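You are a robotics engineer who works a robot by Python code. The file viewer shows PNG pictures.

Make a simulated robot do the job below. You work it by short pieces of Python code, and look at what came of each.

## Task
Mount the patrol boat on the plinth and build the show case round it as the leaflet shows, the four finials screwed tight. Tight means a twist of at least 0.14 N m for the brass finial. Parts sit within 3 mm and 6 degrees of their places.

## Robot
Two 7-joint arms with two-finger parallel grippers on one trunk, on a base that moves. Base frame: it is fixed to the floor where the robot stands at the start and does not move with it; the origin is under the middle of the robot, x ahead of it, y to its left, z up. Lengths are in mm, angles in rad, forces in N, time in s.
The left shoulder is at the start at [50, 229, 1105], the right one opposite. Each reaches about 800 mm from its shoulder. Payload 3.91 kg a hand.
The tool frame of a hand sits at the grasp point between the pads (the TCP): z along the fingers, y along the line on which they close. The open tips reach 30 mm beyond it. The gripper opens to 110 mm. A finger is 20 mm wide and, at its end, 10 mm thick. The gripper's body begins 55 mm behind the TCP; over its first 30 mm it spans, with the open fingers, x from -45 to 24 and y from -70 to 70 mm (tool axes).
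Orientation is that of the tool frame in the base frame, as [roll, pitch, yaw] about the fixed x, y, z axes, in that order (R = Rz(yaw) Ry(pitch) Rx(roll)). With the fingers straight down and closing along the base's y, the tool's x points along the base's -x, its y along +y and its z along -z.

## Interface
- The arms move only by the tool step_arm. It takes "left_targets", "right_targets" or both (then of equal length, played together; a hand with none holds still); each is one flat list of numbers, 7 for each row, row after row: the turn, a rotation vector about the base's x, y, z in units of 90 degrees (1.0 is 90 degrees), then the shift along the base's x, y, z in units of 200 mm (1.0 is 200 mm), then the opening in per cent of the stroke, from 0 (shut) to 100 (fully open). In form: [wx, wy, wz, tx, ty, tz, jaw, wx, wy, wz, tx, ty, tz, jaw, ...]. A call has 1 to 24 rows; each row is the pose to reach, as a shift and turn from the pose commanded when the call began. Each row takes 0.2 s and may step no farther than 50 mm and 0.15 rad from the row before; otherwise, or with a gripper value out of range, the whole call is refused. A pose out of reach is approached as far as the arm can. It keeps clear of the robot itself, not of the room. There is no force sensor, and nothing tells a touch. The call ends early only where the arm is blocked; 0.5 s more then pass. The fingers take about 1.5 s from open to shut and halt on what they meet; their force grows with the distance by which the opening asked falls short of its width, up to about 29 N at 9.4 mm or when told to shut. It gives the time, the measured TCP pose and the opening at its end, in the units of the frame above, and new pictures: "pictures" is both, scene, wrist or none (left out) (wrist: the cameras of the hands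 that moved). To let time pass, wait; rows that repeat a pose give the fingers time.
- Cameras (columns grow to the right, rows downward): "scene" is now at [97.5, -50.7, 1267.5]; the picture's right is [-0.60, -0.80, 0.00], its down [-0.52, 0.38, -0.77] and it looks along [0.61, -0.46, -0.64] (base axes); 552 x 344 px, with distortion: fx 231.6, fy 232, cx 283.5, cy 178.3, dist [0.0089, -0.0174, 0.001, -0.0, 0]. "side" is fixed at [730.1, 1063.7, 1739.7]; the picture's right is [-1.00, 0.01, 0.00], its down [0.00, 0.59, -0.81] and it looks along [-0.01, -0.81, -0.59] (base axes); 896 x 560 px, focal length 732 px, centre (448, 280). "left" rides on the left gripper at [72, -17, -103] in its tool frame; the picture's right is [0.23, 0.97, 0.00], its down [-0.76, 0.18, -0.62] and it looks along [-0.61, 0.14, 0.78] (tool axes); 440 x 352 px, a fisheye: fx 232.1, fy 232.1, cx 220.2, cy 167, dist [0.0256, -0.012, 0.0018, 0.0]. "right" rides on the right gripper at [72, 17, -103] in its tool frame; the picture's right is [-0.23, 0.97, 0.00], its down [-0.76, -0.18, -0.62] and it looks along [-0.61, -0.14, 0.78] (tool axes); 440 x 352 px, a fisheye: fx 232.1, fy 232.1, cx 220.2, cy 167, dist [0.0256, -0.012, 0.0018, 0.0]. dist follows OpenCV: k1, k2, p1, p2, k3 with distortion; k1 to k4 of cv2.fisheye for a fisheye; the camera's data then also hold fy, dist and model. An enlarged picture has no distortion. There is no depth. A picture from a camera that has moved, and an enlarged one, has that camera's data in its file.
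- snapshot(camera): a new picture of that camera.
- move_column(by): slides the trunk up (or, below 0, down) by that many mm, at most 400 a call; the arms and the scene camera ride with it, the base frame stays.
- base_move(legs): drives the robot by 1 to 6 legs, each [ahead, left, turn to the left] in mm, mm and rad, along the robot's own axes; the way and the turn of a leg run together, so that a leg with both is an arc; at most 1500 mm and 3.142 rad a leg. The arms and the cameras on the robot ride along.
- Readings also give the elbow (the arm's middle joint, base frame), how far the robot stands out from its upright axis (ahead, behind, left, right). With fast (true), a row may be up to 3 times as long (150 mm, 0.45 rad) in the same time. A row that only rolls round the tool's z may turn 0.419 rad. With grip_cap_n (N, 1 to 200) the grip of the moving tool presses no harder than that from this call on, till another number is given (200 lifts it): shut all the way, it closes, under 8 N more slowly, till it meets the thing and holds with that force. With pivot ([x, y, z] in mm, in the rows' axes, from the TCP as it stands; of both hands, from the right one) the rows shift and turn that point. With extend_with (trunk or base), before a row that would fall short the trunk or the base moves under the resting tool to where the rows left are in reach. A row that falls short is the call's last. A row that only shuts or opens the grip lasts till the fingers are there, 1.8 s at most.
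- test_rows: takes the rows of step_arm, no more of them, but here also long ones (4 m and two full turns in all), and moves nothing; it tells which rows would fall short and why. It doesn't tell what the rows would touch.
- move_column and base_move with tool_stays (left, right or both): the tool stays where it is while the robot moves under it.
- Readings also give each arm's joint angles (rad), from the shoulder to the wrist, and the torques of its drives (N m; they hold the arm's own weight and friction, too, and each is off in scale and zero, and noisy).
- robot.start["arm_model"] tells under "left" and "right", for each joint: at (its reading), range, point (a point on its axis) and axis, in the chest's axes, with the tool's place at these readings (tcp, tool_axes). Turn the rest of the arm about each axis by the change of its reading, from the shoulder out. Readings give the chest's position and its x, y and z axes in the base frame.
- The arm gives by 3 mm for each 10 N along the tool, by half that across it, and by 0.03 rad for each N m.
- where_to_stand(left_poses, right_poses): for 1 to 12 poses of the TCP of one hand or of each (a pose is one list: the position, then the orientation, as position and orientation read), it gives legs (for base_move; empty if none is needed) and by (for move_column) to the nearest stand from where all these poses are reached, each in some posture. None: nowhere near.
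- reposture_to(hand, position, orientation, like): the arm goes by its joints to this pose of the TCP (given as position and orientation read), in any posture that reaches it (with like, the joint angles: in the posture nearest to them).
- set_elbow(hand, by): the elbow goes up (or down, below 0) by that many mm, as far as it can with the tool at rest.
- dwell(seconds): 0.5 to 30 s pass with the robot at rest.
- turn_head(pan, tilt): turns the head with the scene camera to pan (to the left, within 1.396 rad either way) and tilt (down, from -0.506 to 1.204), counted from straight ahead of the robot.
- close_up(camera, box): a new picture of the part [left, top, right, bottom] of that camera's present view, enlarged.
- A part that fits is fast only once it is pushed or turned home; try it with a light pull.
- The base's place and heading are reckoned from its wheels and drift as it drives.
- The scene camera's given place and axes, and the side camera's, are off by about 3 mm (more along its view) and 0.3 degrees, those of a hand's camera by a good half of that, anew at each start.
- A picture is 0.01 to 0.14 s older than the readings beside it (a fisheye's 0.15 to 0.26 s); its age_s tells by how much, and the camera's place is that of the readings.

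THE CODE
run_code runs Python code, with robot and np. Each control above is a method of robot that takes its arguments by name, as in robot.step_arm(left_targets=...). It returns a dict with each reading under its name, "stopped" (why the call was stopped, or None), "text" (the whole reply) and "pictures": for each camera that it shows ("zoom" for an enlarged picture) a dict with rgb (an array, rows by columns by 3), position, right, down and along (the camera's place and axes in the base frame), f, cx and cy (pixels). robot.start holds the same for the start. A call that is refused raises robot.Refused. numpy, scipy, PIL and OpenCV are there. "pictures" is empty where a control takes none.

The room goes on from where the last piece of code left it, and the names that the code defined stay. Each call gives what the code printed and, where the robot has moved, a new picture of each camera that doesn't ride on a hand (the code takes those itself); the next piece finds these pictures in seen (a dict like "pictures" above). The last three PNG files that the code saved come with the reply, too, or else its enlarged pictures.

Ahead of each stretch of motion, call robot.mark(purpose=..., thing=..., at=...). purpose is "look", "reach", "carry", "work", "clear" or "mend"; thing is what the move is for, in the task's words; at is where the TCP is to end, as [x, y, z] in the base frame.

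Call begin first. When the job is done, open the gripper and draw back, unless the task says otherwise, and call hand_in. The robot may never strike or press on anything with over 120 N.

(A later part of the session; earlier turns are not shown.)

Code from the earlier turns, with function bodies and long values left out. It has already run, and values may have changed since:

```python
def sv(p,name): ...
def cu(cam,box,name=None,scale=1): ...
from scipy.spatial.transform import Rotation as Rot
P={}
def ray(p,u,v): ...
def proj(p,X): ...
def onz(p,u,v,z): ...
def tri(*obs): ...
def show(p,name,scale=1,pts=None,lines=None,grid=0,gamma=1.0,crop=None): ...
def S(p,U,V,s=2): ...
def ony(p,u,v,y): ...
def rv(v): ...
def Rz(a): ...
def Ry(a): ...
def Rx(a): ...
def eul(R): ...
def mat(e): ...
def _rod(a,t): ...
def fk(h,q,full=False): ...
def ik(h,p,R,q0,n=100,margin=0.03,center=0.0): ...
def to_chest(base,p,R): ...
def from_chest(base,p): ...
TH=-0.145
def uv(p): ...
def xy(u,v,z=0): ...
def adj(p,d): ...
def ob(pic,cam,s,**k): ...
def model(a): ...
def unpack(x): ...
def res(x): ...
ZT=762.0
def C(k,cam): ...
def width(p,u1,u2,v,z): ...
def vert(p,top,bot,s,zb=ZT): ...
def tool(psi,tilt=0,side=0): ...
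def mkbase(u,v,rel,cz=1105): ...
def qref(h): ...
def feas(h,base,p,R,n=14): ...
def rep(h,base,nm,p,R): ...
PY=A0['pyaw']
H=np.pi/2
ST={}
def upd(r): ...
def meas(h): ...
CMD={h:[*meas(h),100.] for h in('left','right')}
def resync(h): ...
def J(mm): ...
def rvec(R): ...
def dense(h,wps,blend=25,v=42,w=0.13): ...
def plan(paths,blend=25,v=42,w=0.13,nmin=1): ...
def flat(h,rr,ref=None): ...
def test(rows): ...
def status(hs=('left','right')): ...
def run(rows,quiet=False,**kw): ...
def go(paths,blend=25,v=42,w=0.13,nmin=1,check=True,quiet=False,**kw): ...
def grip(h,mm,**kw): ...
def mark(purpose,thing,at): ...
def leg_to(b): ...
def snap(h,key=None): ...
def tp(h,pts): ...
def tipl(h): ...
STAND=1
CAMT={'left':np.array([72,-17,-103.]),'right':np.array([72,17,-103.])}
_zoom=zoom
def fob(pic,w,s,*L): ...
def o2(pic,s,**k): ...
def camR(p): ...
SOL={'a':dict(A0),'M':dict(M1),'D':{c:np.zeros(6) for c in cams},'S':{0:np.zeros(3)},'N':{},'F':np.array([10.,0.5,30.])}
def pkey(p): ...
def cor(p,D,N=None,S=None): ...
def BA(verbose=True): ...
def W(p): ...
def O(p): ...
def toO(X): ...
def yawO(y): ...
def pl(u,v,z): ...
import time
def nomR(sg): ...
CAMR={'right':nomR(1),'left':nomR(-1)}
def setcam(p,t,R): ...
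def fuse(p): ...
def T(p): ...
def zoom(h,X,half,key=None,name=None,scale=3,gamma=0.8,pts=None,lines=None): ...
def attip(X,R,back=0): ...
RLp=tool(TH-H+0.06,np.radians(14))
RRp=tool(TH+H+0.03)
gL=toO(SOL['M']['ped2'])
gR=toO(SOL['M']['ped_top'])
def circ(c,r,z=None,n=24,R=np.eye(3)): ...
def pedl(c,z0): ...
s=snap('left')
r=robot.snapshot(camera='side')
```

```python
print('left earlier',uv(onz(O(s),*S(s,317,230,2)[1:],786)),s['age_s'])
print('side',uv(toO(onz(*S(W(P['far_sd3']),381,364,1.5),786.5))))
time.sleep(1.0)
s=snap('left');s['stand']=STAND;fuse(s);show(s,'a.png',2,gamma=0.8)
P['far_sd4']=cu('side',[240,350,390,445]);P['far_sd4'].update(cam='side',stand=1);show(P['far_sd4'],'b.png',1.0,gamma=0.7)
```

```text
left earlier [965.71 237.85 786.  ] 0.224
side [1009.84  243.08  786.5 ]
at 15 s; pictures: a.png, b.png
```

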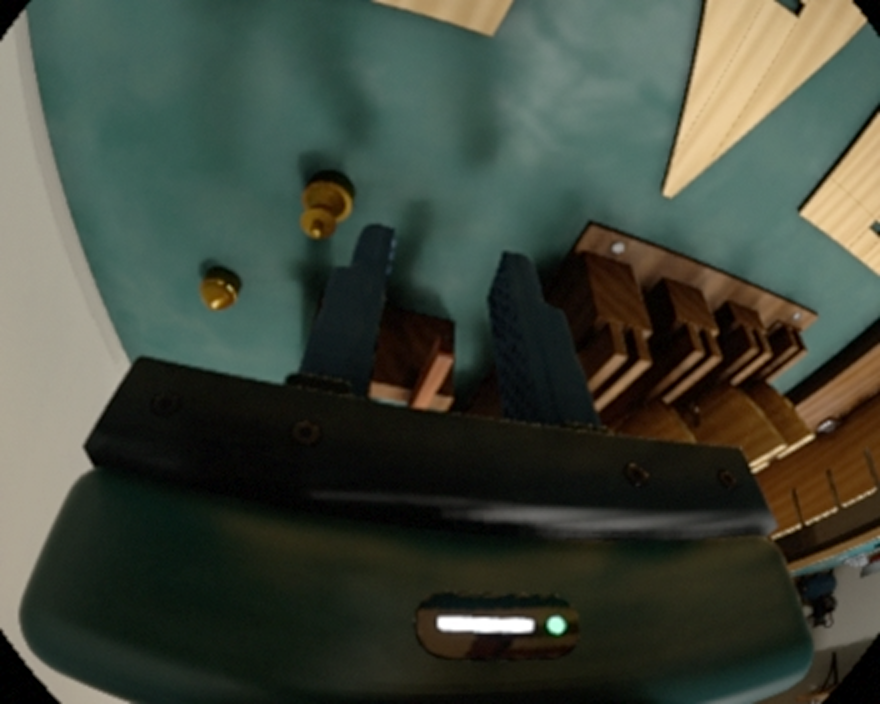

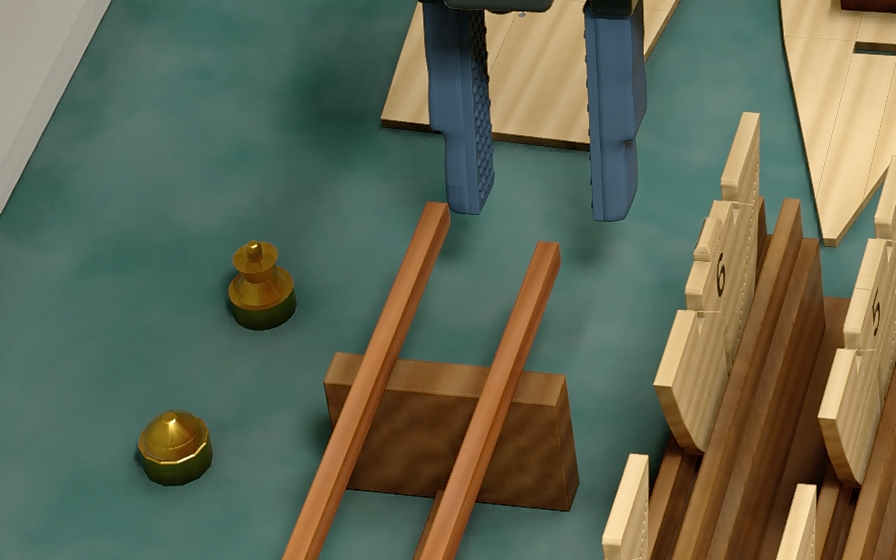

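```python
def rel(h,p,X,R=None):
    "commanded position that puts the true TCP at X, given picture p taken at a known command"
    return np.array(X,float)-p['tcp'][0]+p['cmd'][0]
gR=onz(*S(O(P['r2']),657,745,3),ZT+20);gR[2]=ZT+2;print(gR,P['r2']['raw'],P['r2']['cmd'][0])
gL=xy(1010,243,ZT+4);RLp=tool(TH+0.2,np.radians(-18))
pL0=CMD['left'][0]
paths={'left':[(pL0+[3,-8,45],rv(rvec(RLp@CMD['left'][1].T)*0.1)@CMD['left'][1],J(33)),(attip(gL,RLp,85),RLp,J(33)),(attip(gL,RLp,35),RLp,J(33))],'right':[(rel('right',P['r2'],attip(gR,RRp)),RRp,J(33))]}
rows=plan(paths,blend=25,v=30);print(len(rows['left']),test(rows))
base=lambda: (ST['chest position'][0],ST['chest position'][1],np.arctan2(ST['chest axes'][0][1],ST['chest axes'][0][0]),ST['chest position'][2])
rep('left',base(),'g',attip(gL,RLp),RLp)
for ps in(-H,-2.0,-1.0,0): R_=tool(TH+ps,np.radians(-18));rep('left',base(),'peg',attip(pl(12,48,4),R_),R_)
for p_,R_,j in rows['left']: print(uv(p_+30*R_[:,2]).round(),end=' ')
```

```text
[ 473.86 -607.31  764.  ] (array([ 474.68, -606.06,  831.29]), array([ 475.9, -608.2,  833.8])) [ 474.29 -607.54  832.  ]
17 every row is in reach
left g d=583 margin 0.70 [ 0.99  1.07 -0.98  0.74 -1.89  1.12  0.27] elbow v 200..227 z 980..1051
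left peg d=310 margin 0.30 [ 1.08  0.57 -1.49  2.21 -2.16  1.38  0.48] elbow v 48..84 z 822..1053
left peg d=331 margin 0.38 [ 1.64  0.5  -2.03  2.13 -1.79  0.87  0.11] elbow v 49..87 z 854..1115
left peg d=302 margin 0.27 [ 1.44  0.43 -1.87  2.24 -2.2   1.3   1.37] elbow v 26..59 z 857..1062
left peg d=341 margin 0.42 [ 1.52  0.17 -1.92  2.09 -2.    1.53  2.44] elbow v -163..-15 z 939..1274
[919. 225. 812.] [922. 221. 833.] [926. 220. 841.] [930. 220. 844.] [935. 221. 846.] [940. 222. 846.] [945. 224. 846.] [949. 225. 846.] [954. 227. 846.] [959. 228. 846.] [965. 230. 846.] [970. 232. 845.] [975. 234. 844.] [982. 236. 840.] [990. 239. 827.] [997. 240. 807.] [999. 241. 799.]
at 15 s; pictures: scene, side
```

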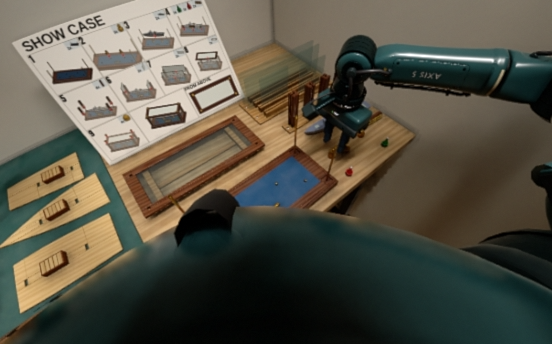

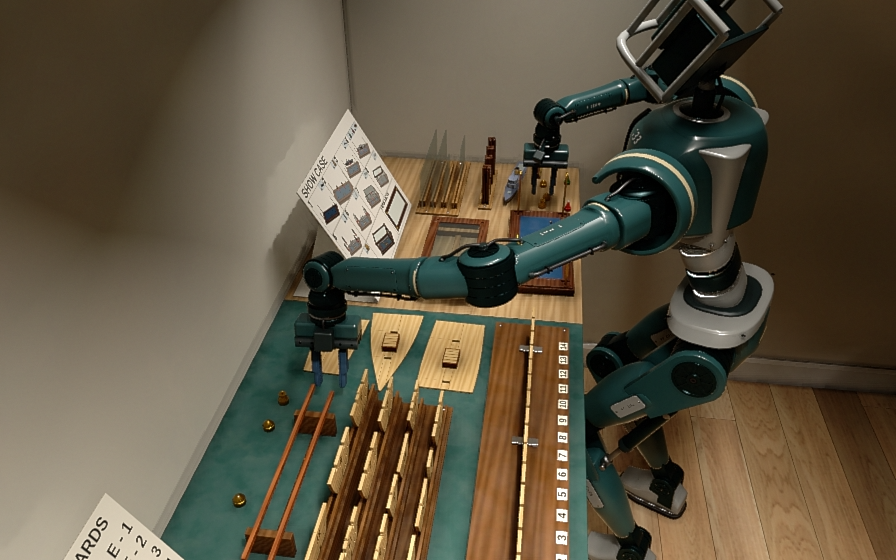

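```python
mark('reach','pedestals',attip(gL,RLp))
run(rows)
zoom('left',gL+[0,0,12],45,'l3','a.png',lines=pedl(gL,ZT));zoom('right',gR+[0,0,12],45,'r3','b.png',lines=pedl(gR,ZT));
print(P['l3']['raw'],P['r3']['raw'],CMD['right'][0])
```

```text
left p [1014.9   92.7  826. ] err [ 0.44 -0.71 -1.82] rot [ 0.31 -0.09  0.1 ] w 33.8 q [ 1.34  1.19 -1.58  0.89 -1.62  1.04  0.38] elbow uv [ 638.  246. 1077.] tq [ 9.97  3.1   4.75  0.15 -0.12 -0.18 -0.02]
right p [ 472.  -608.4  793.9] err [-0.86 -0.68  0.45] rot [-0.12 -0.08 -0.05] w 34.1 q [ 1.3   0.91 -1.62  1.84 -1.81  1.36 -1.07] elbow uv [ 289. -665. 1048.] tq [12.42  0.23  6.26  1.86  0.14  0.07  0.13]
t 19.1 base [237.2, -178.7, -0.581] chest [239.5, -175.6, 1105.6]
(array([1016.74,   93.79,  827.74]), array([1014.9,   92.7,  826. ])) (array([ 472.91, -607.68,  793.62]), array([ 472. , -608.4,  793.9])) [ 472.86 -607.72  793.45]
at 19 s; pictures: scene, side, a.png, b.png
```

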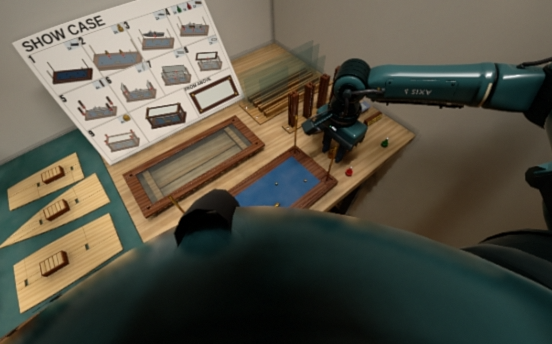

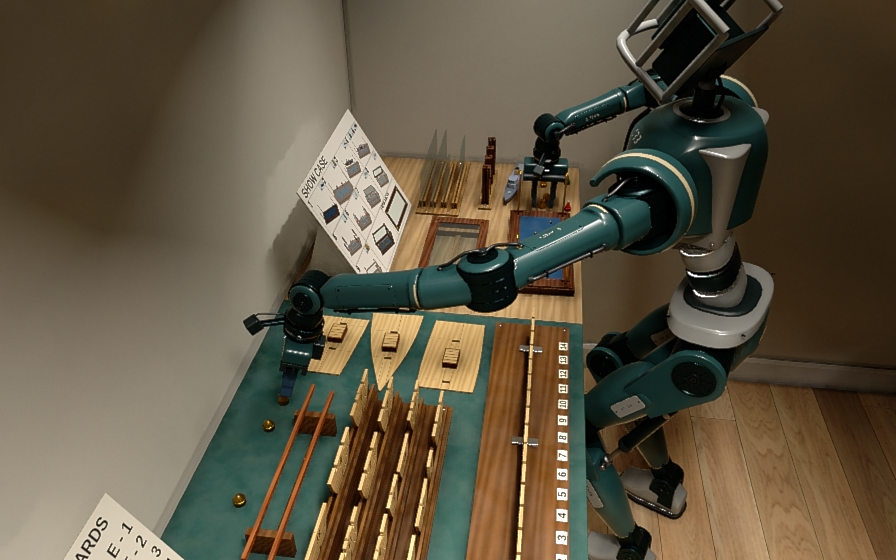

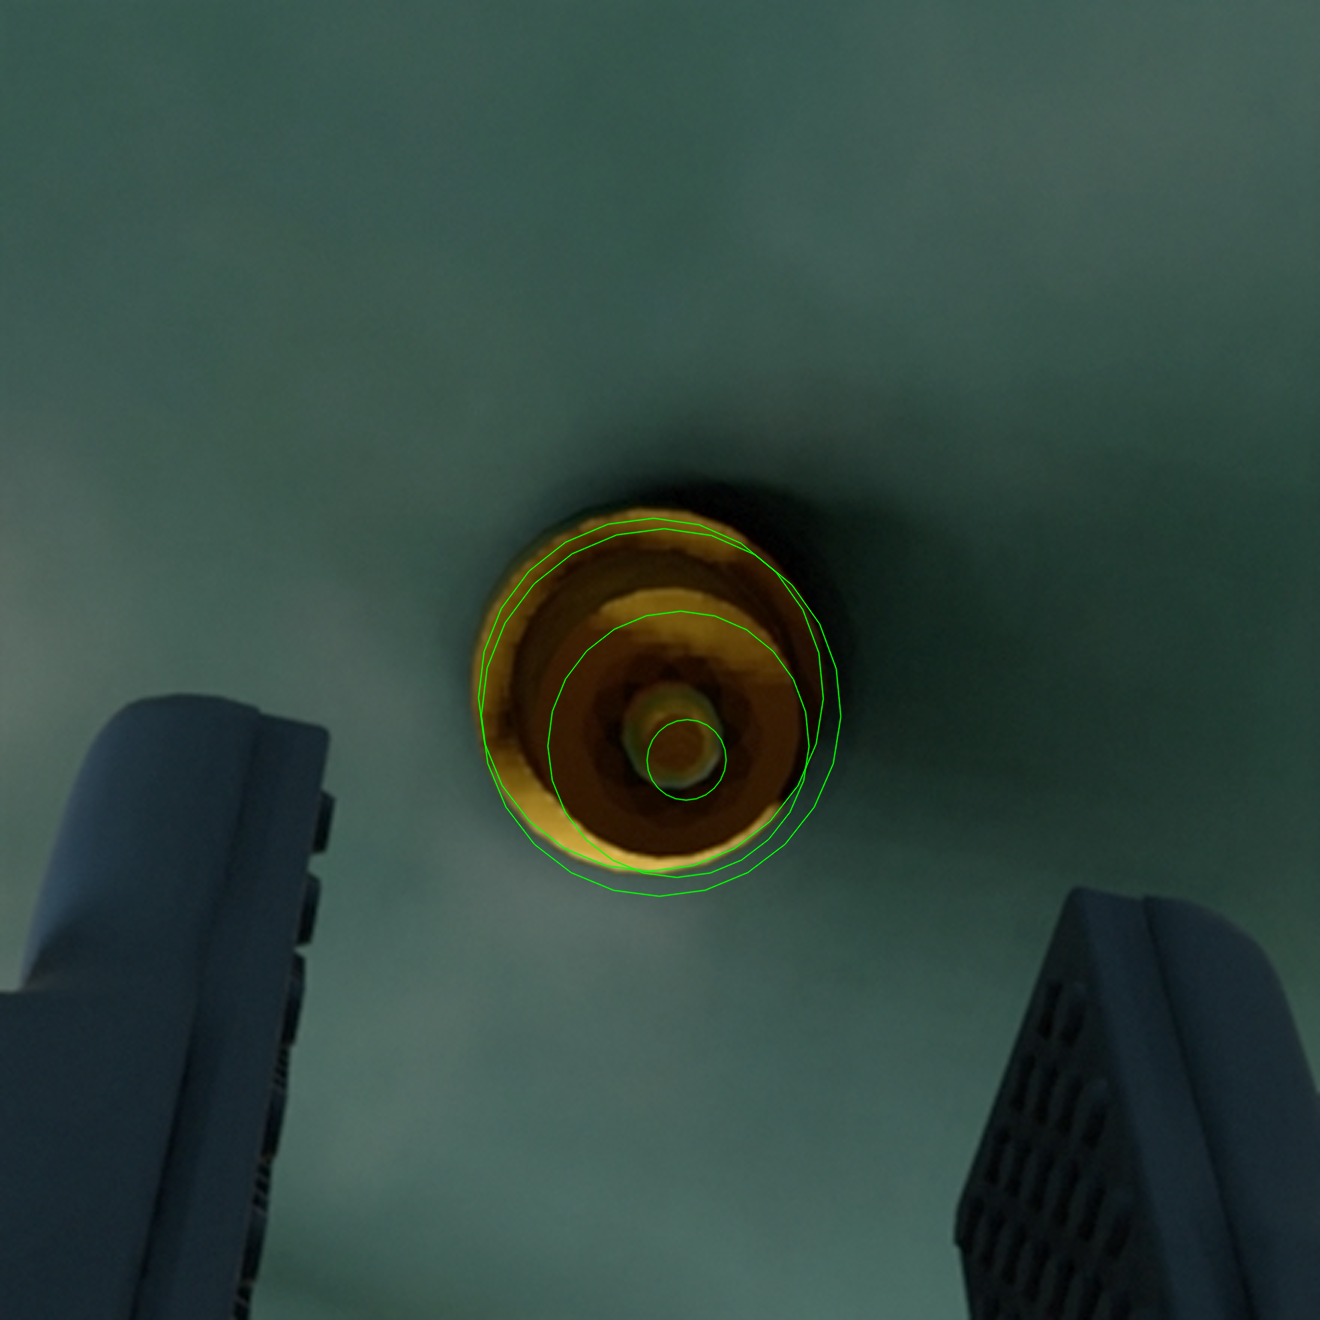

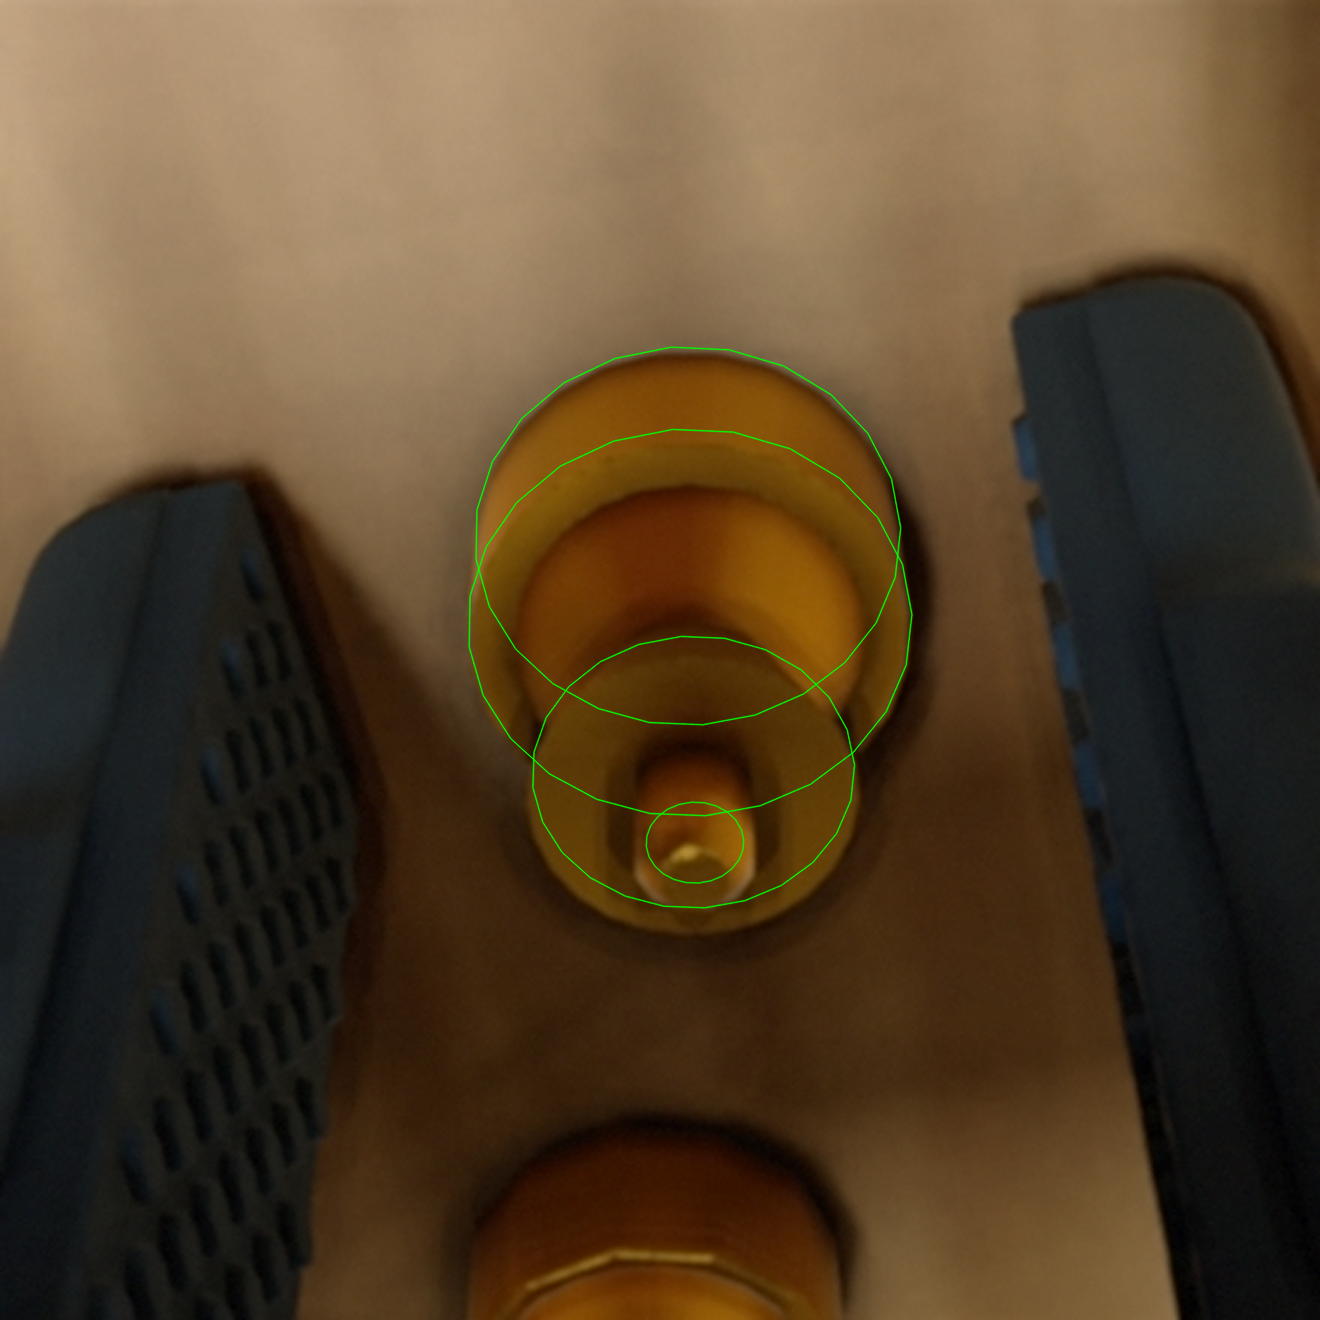

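```python
def pedl(c,z0): return [circ(c,10,z0),circ(c,10,z0+8.5),circ(c,7,z0+21),circ(c,1.5,z0+27)]
gL=onz(*S(O(P['l3']),671,722,3),ZT+21);gL[2]=ZT+4.3;print(gL)
mark('reach','far pedestal',attip(gL,RLp))
go({'left':[(rel('left',P['l3'],attip(gL,RLp)),RLp,J(30))]},v=14)
grip(['left','right'],0)
zoom('left',gL+[0,0,12],45,'l4','a.png',2,lines=pedl(gL,ZT));zoom('right',gR+[0,0,12],45,'r4','b.png',2,lines=pedl(gR,ZT));
```

```text
[1035.68   95.32  766.3 ]
left p [1026.9   94.5  796. ] err [ 1.84 -0.47  0.22] rot [0.25 0.08 0.02] w 30.3 q [ 1.26  1.1  -1.57  0.72 -1.55  0.98  0.29] elbow uv [ 653.  224. 1060.] tq [10.61  3.59  4.31  0.02  0.02 -0.14 -0.02]
t 20.7 base [237.2, -178.7, -0.581] chest [239.6, -175.6, 1105.6]
left p [1026.9   94.4  796. ] err [ 1.84 -0.57  0.22] rot [0.25 0.08 0.02] w 18.5 q [ 1.26  1.1  -1.57  0.72 -1.55  0.98  0.29] elbow uv [ 653.  224. 1060.] tq [10.97  4.6   4.14  0.03 -0.1  -0.15  0.08]
right p [ 472.2 -608.2  794.2] err [-0.66 -0.48  0.75] rot [-0.12 -0.08 -0.05] w 18.7 q [ 1.3   0.91 -1.62  1.84 -1.81  1.37 -1.07] elbow uv [ 289. -665. 1048.] tq [12.05  0.54  6.11  1.65  0.11 -0.02  0.1 ]
t 21.2 base [237.2, -178.7, -0.581] chest [239.6, -175.6, 1105.6]
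at 21 s; pictures: scene, side, a.png, b.png
```

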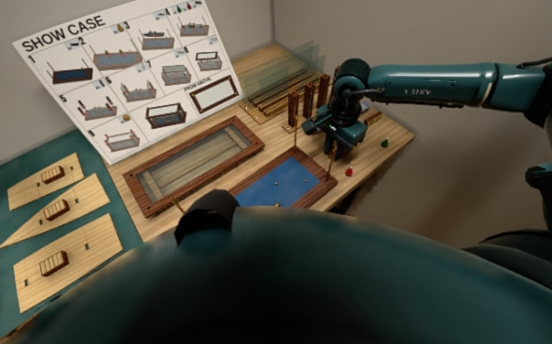

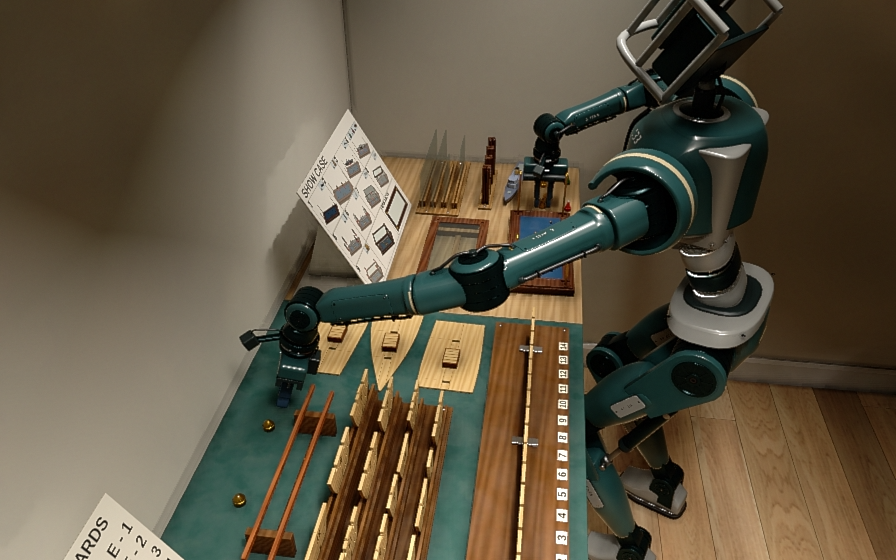

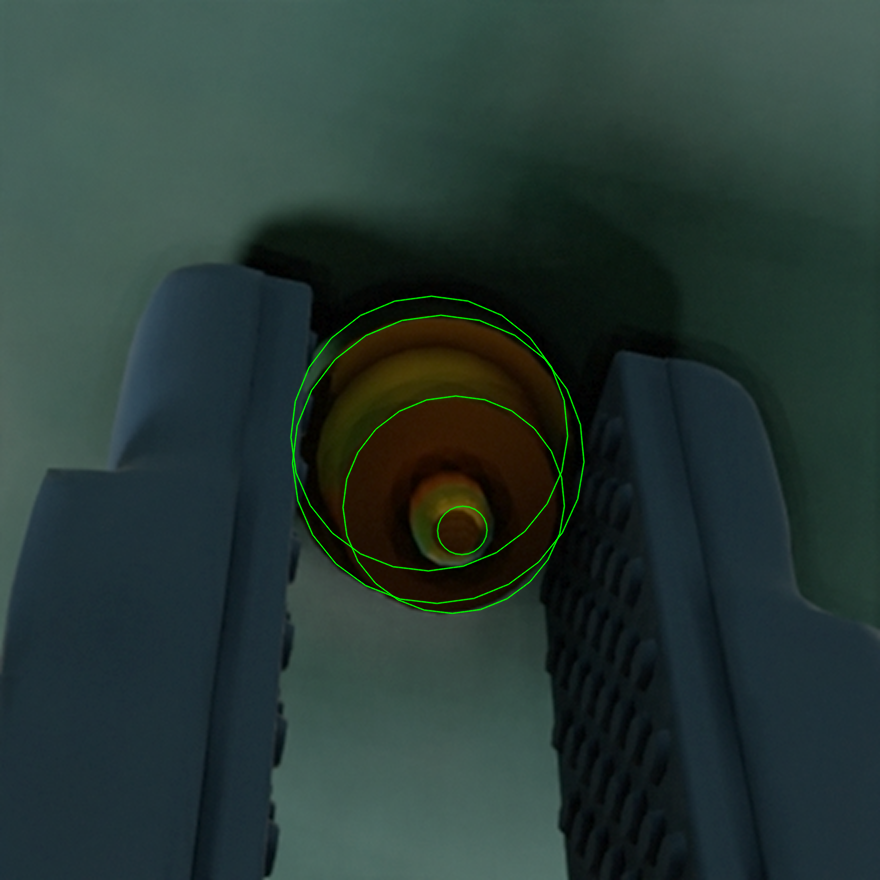

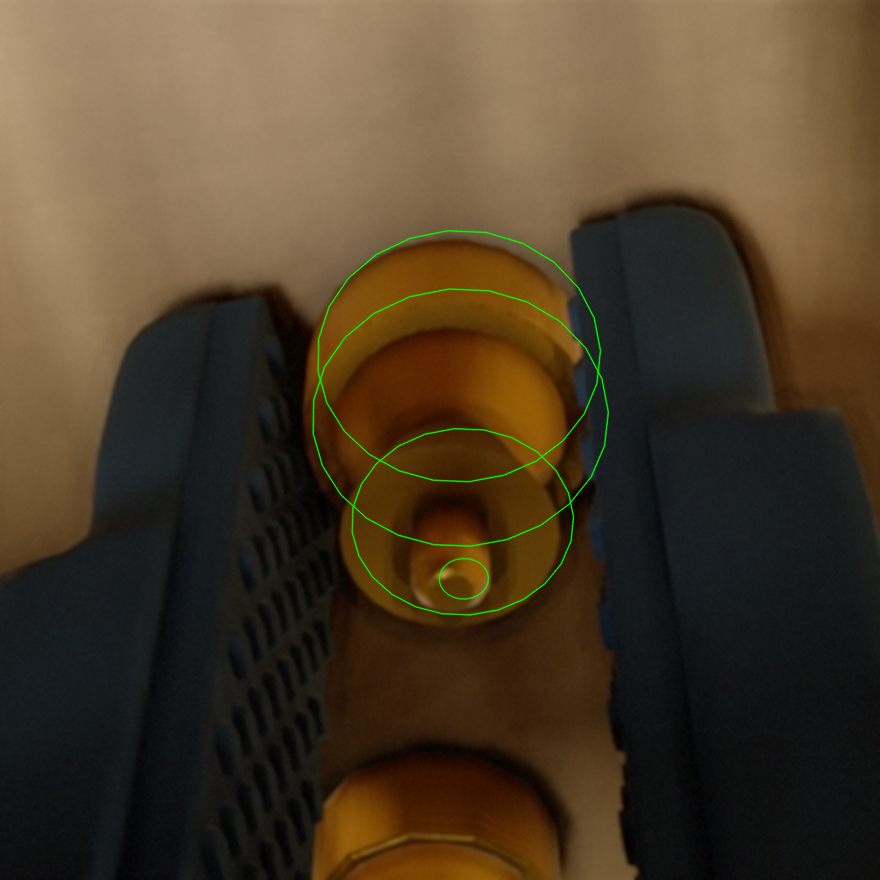

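```python
def intool(p,X): t,R=p['tcp'];return R.T@(np.array(X)-t)
X=onz(*S(O(P['r4']),450,532,2),ZT+21);X[2]=ZT;hR=intool(P['r4'],X)
X=onz(*S(O(P['l4']),450,503,2),ZT+21);X[2]=ZT;hL=intool(P['l4'],X);print(hR,hL)
RRq=tool(yawO(PY)+H);RLq=tool(TH-1.45,np.radians(-18))
pR0=CMD['right'][0];pL0=CMD['left'][0]
tR=pl(12,-48,34)-RRq@hR
wait=xy(640,-40,960)
paths={'right':[(pR0+[0,0,95],None,None),(tR+[0,0,45],RRq,None),(tR,RRq,None)],'left':[(pL0-105*RLp[:,2],None,None),(xy(850,150,960),tool(TH-0.3,np.radians(-18)),None),(wait,RLq,None)]}
rows=plan(paths,blend=40,v=36);print(len(rows['left']),test(rows))
for p_,R_,j in rows['right']: print(uv(p_+30*R_[:,2]).round(),end=' ')
print()
for p_,R_,j in rows['left']: print(uv(p_+30*R_[:,2]).round(),end=' ')
```

```text
[ 0.37  0.21 32.05] [-2.1  -0.12 34.92]
18 every row is in reach
[ 556. -533.  770.] [ 556. -533.  785.] [ 556. -533.  803.] [ 556. -533.  821.] [ 556. -529.  839.] [ 557. -518.  853.] [ 558. -502.  859.] [ 560. -484.  860.] [ 561. -466.  861.] [ 562. -448.  861.] [ 564. -430.  862.] [ 565. -412.  863.] [ 567. -394.  863.] [ 568. -376.  864.] [ 569. -361.  855.] [ 569. -359.  838.] [ 569. -359.  824.] [ 569. -359.  820.] 
[1006.  243.  779.] [997. 241. 808.] [985. 239. 841.] [967. 228. 869.] [942. 210. 887.] [915. 190. 901.] [889. 170. 915.] [862. 148. 927.] [836. 126. 931.] [812. 103. 931.] [788.  81. 931.] [763.  59. 931.] [739.  37. 931.] [715.  15. 931.] [690.  -6. 931.] [666. -28. 931.] [648. -43. 931.] [641. -49. 931.]
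at 21 s; pictures: scene, side
```

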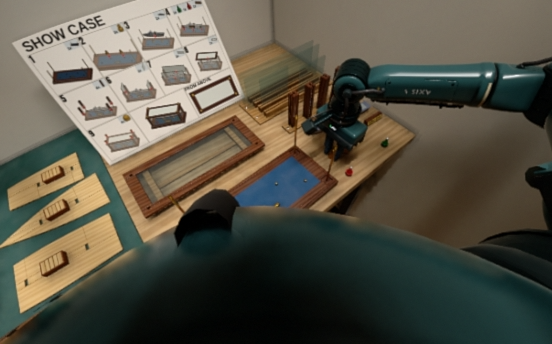

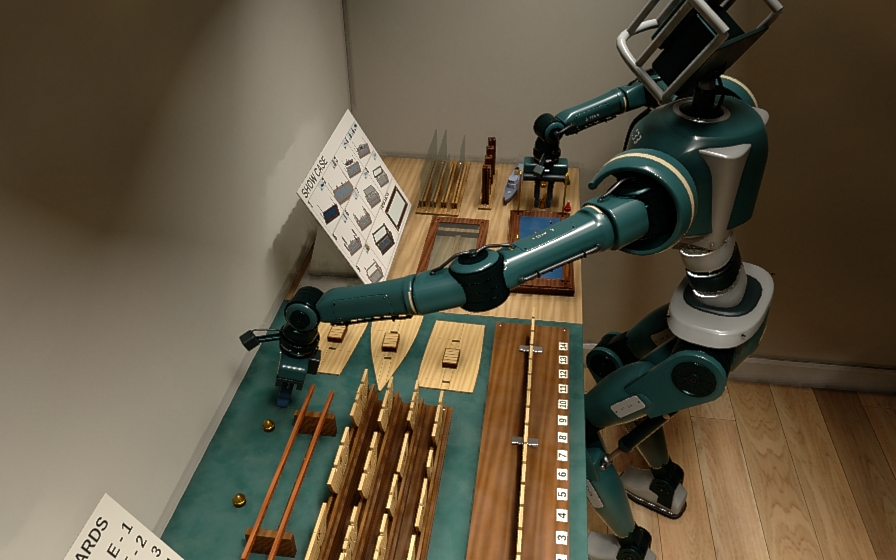

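```python
wait=xy(690,-110,960)
paths['left'][-1]=(wait,RLq,None)
mark('carry','pedestals',tR)
go(paths,blend=40,v=38)
def pegl(u,v): c=pl(u,v,0);return [circ(c,2.5),circ(c+[0,0,4.8],1.6)]
def plinthl():
    L=[[pl(50*a,131*b,0) for a,b in((1,1),(1,-1),(-1,-1),(-1,1),(1,1))]]
    for u,v in((12,48),(12,-48),(-26,104),(-26,-104)): L+=pegl(u,v)
    for a in(1,-1):
        for b in(1,-1): L+=[[pl(56*a,146*b,-4),pl(56*a,146*b,120.3)],circ(pl(56*a,146*b,120.3),2)]
    return L
zoom('right',pl(12,-48,20),45,'r5','a.png',3,lines=plinthl()+pedl(tp('right',hR)[0],tp('right',hR)[0][2]))
zoom('right',[220,120],120,'r5w','b.png',3,lines=plinthl());
```

```text
right p [ 512.  -437.6  849.6] err [ 0.37 -0.49  0.06] rot [-0.25 -0.18 -0.1 ] w 18.7 q [ 1.38  0.52 -1.6   1.99 -1.78  1.53 -0.56] elbow uv [ 402. -607. 1058.] tq [12.3  -0.86  6.04  1.69 -0.01 -0.09  0.11]
left p [ 667.  -209.5  959.4] err [ 0.14 -0.95 -0.6 ] rot [ 0.06 -0.14 -0.18] w 18.5 q [ 1.6   1.2  -1.5   2.26 -1.52  1.32  0.05] elbow uv [ 642.  244. 1116.] tq [ 7.88  0.62  5.67  0.44 -0.16 -0.25  0.07]
t 25.5 base [237.2, -178.7, -0.581] chest [239.6, -175.6, 1112.2]
at 26 s; pictures: scene, side, a.png, b.png
```

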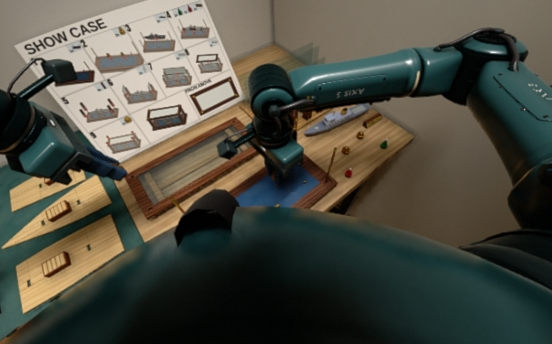

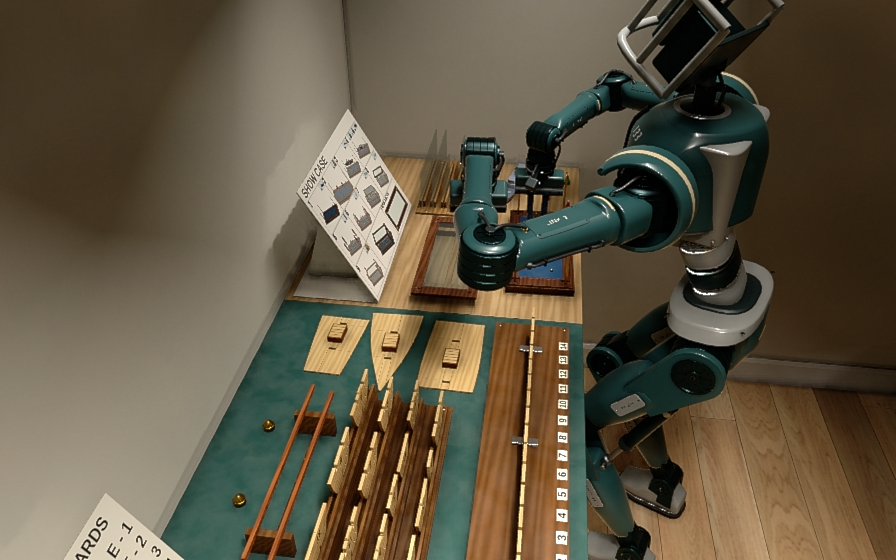

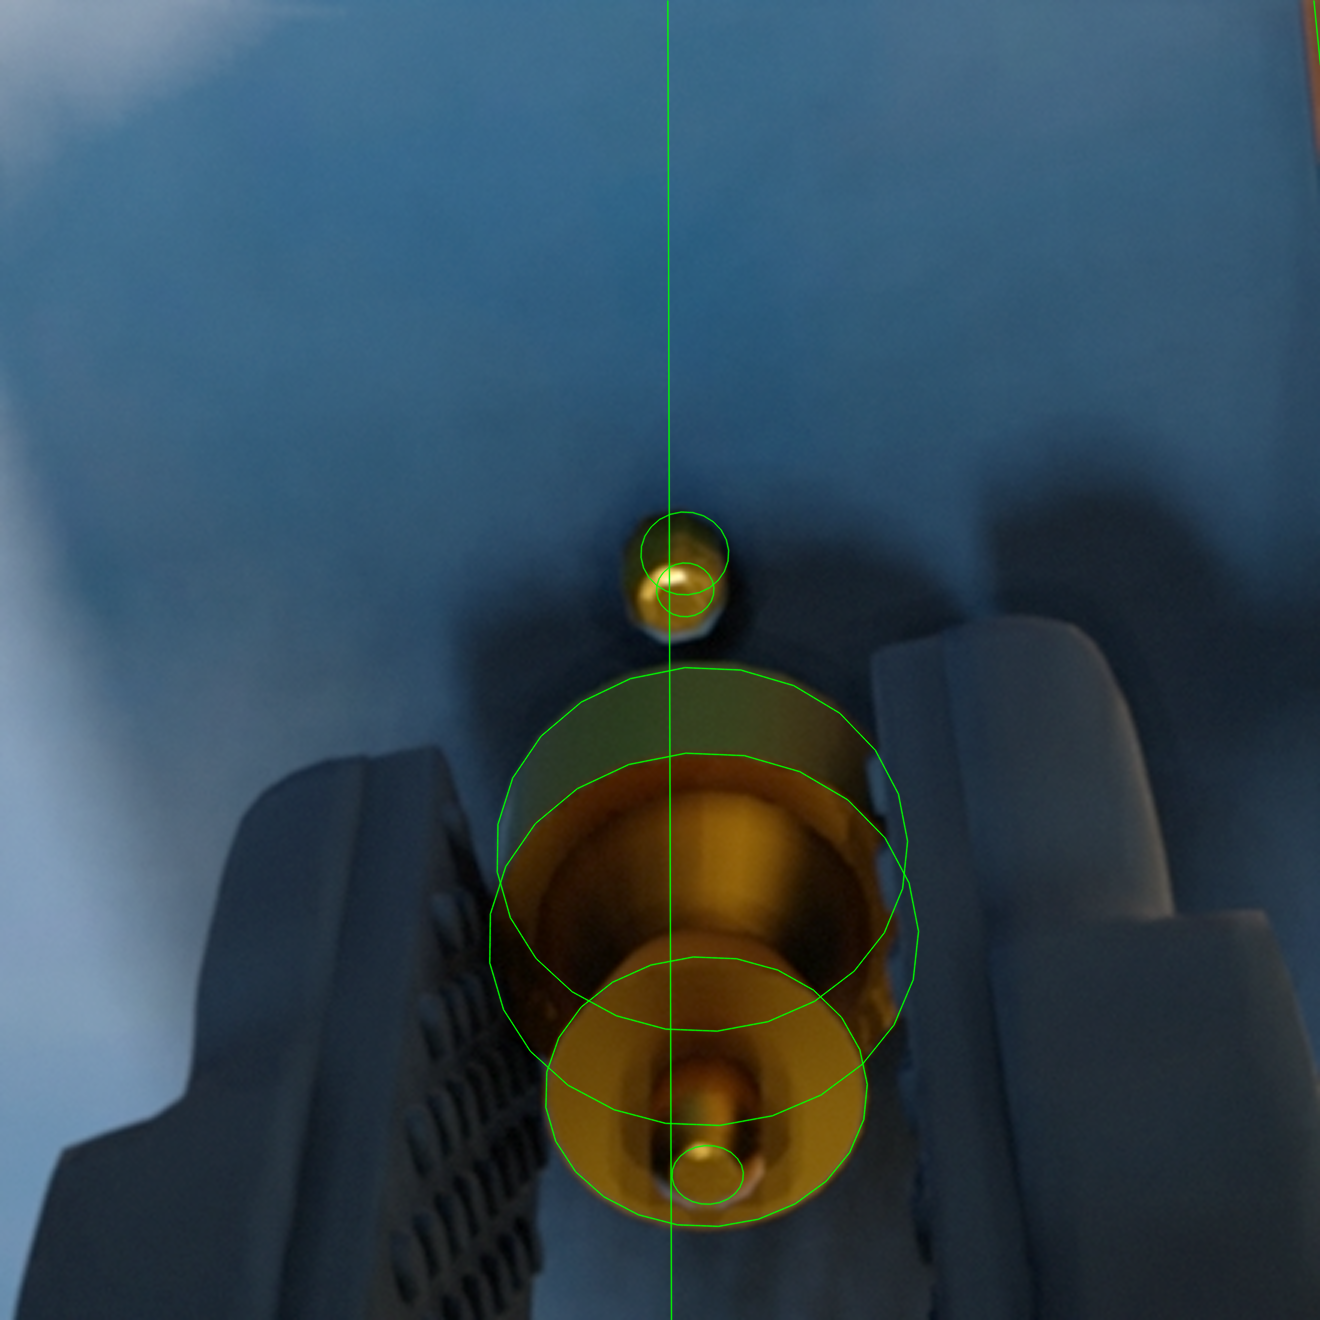

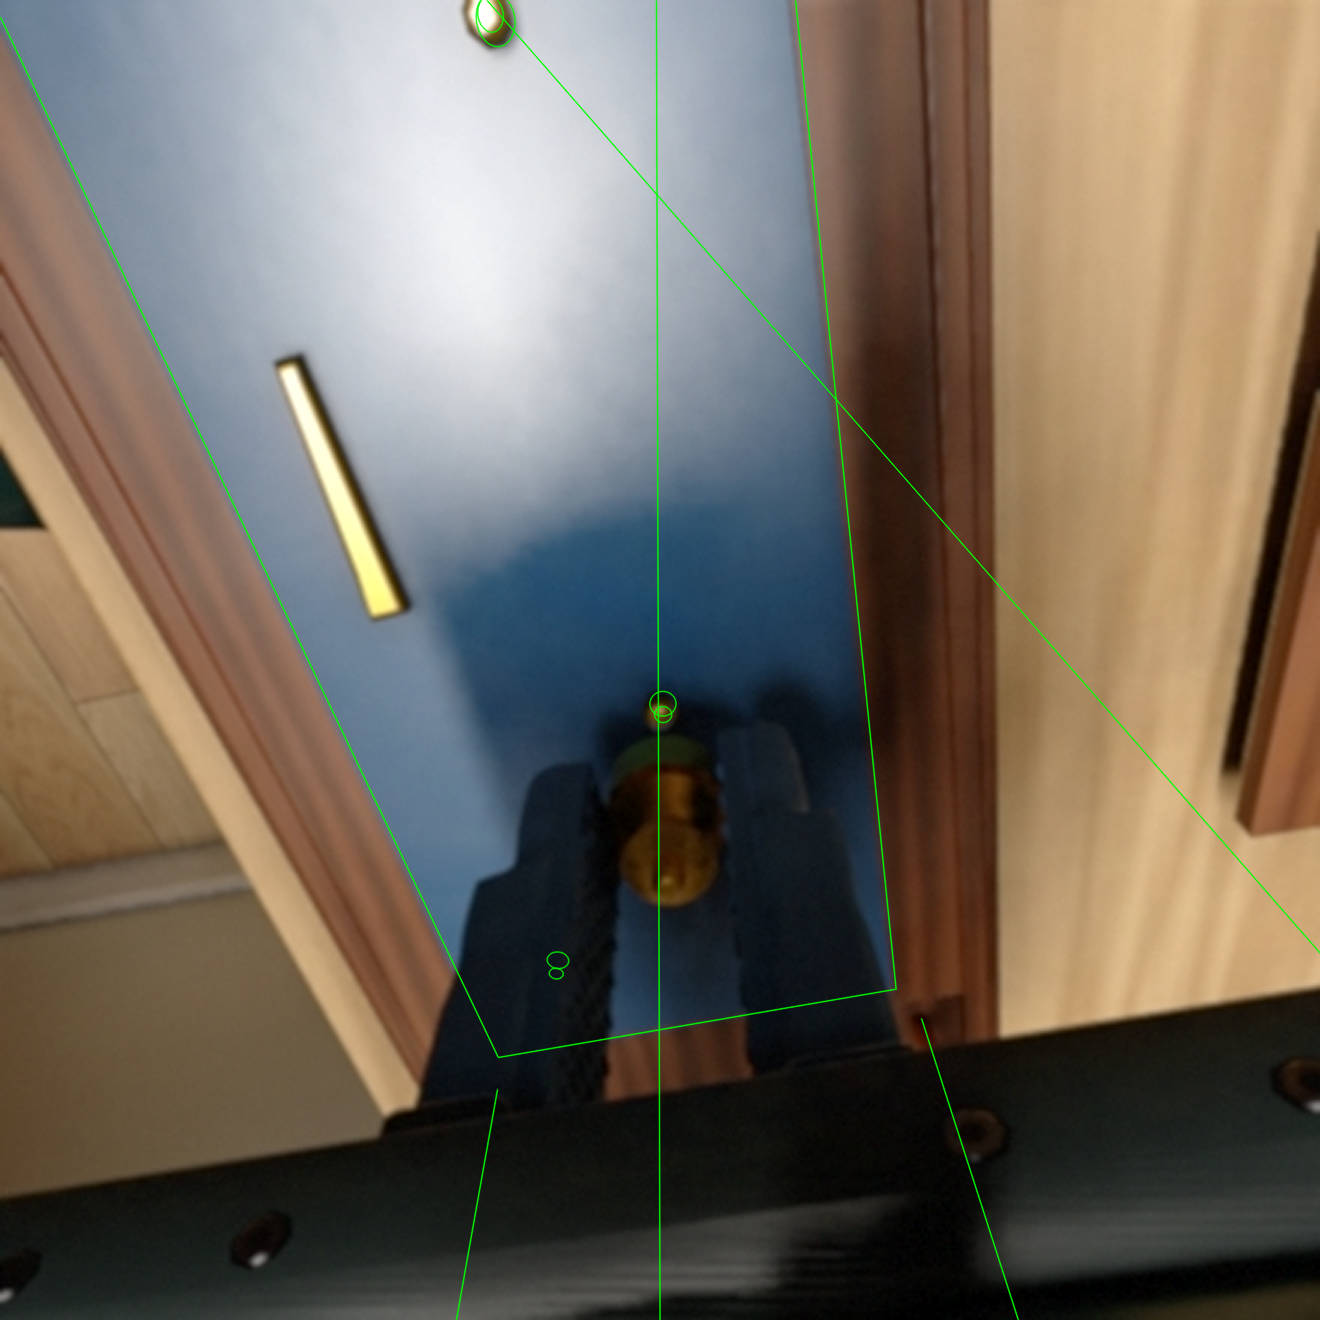

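```python
_show=show
def show(p,name,scale=1,pts=None,lines=None,gamma=1.0):
    if lines is not None:
        L2=[]
        for L in lines:
            L=np.array(L,float);z=(L-p['position'])@np.array(p['along'])
            if z.min()>15: L2.append(L)
            elif len(L)<6:
                LL=np.concatenate([np.linspace(a,b,30) for a,b in zip(L[:-1],L[1:])]);ok=(LL-p['position'])@np.array(p['along'])>15
                for seg in np.split(np.arange(len(LL)),np.where(np.diff(ok.astype(int))!=0)[0]+1):
                    if ok[seg[0]] and len(seg)>1: L2.append(LL[seg])
        lines=L2
    _show(p,name,scale,pts=pts,lines=lines,gamma=gamma)
ZP=SOL['a']['pz']
X=onz(*S(O(P['r5']),677,601,3),ZP+5.5);X2=onz(*S(O(P['r5']),677,563,3),ZP);print(X,X2,pl(12,-48,0))
X=(X+X2)/2;X[2]=ZP
def put(h,p,X,hold):
    "command that brings the held point (tool frame) to X, judged from picture p"
    return p['cmd'][0]+np.array(X)-(p['tcp'][0]+p['tcp'][1]@hold)
c=put('right',P['r5'],X,hR);print(c-CMD['right'][0])
mark('carry','pedestal',c)
go({'right':[(c+[0,0,9],None,None,12),(c+[0,0,-2],None,None,4)]},blend=3)
zoom('right',pl(12,-48,12),45,'r6','a.png',2,lines=pedl(X,ZP));print(P['r6']['raw'],CMD['right'][0])
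```

```text
[ 511.35 -436.96  788.99] [ 511.29 -437.18  783.49] [ 511.88 -436.77  783.49]
[ -1.28  -0.16 -34.56]
right p [ 510.8 -437.   817.2] err [0.45 0.27 4.22] rot [-0.21 -0.36  0.07] w 18.7 q [ 1.32  0.51 -1.64  1.96 -1.85  1.48 -0.57] elbow uv [ 399. -605. 1040.] tq [ 8.61 -0.57  2.54  0.2  -0.33 -0.09  0.07]
t 27.2 base [237.2, -178.7, -0.581] chest [239.3, -175.2, 1112.2]
(array([ 511.77, -437.42,  818.41]), array([ 510.8, -437. ,  817.2])) [ 510.35 -437.27  812.98]
at 27 s; pictures: scene, side, a.png
```

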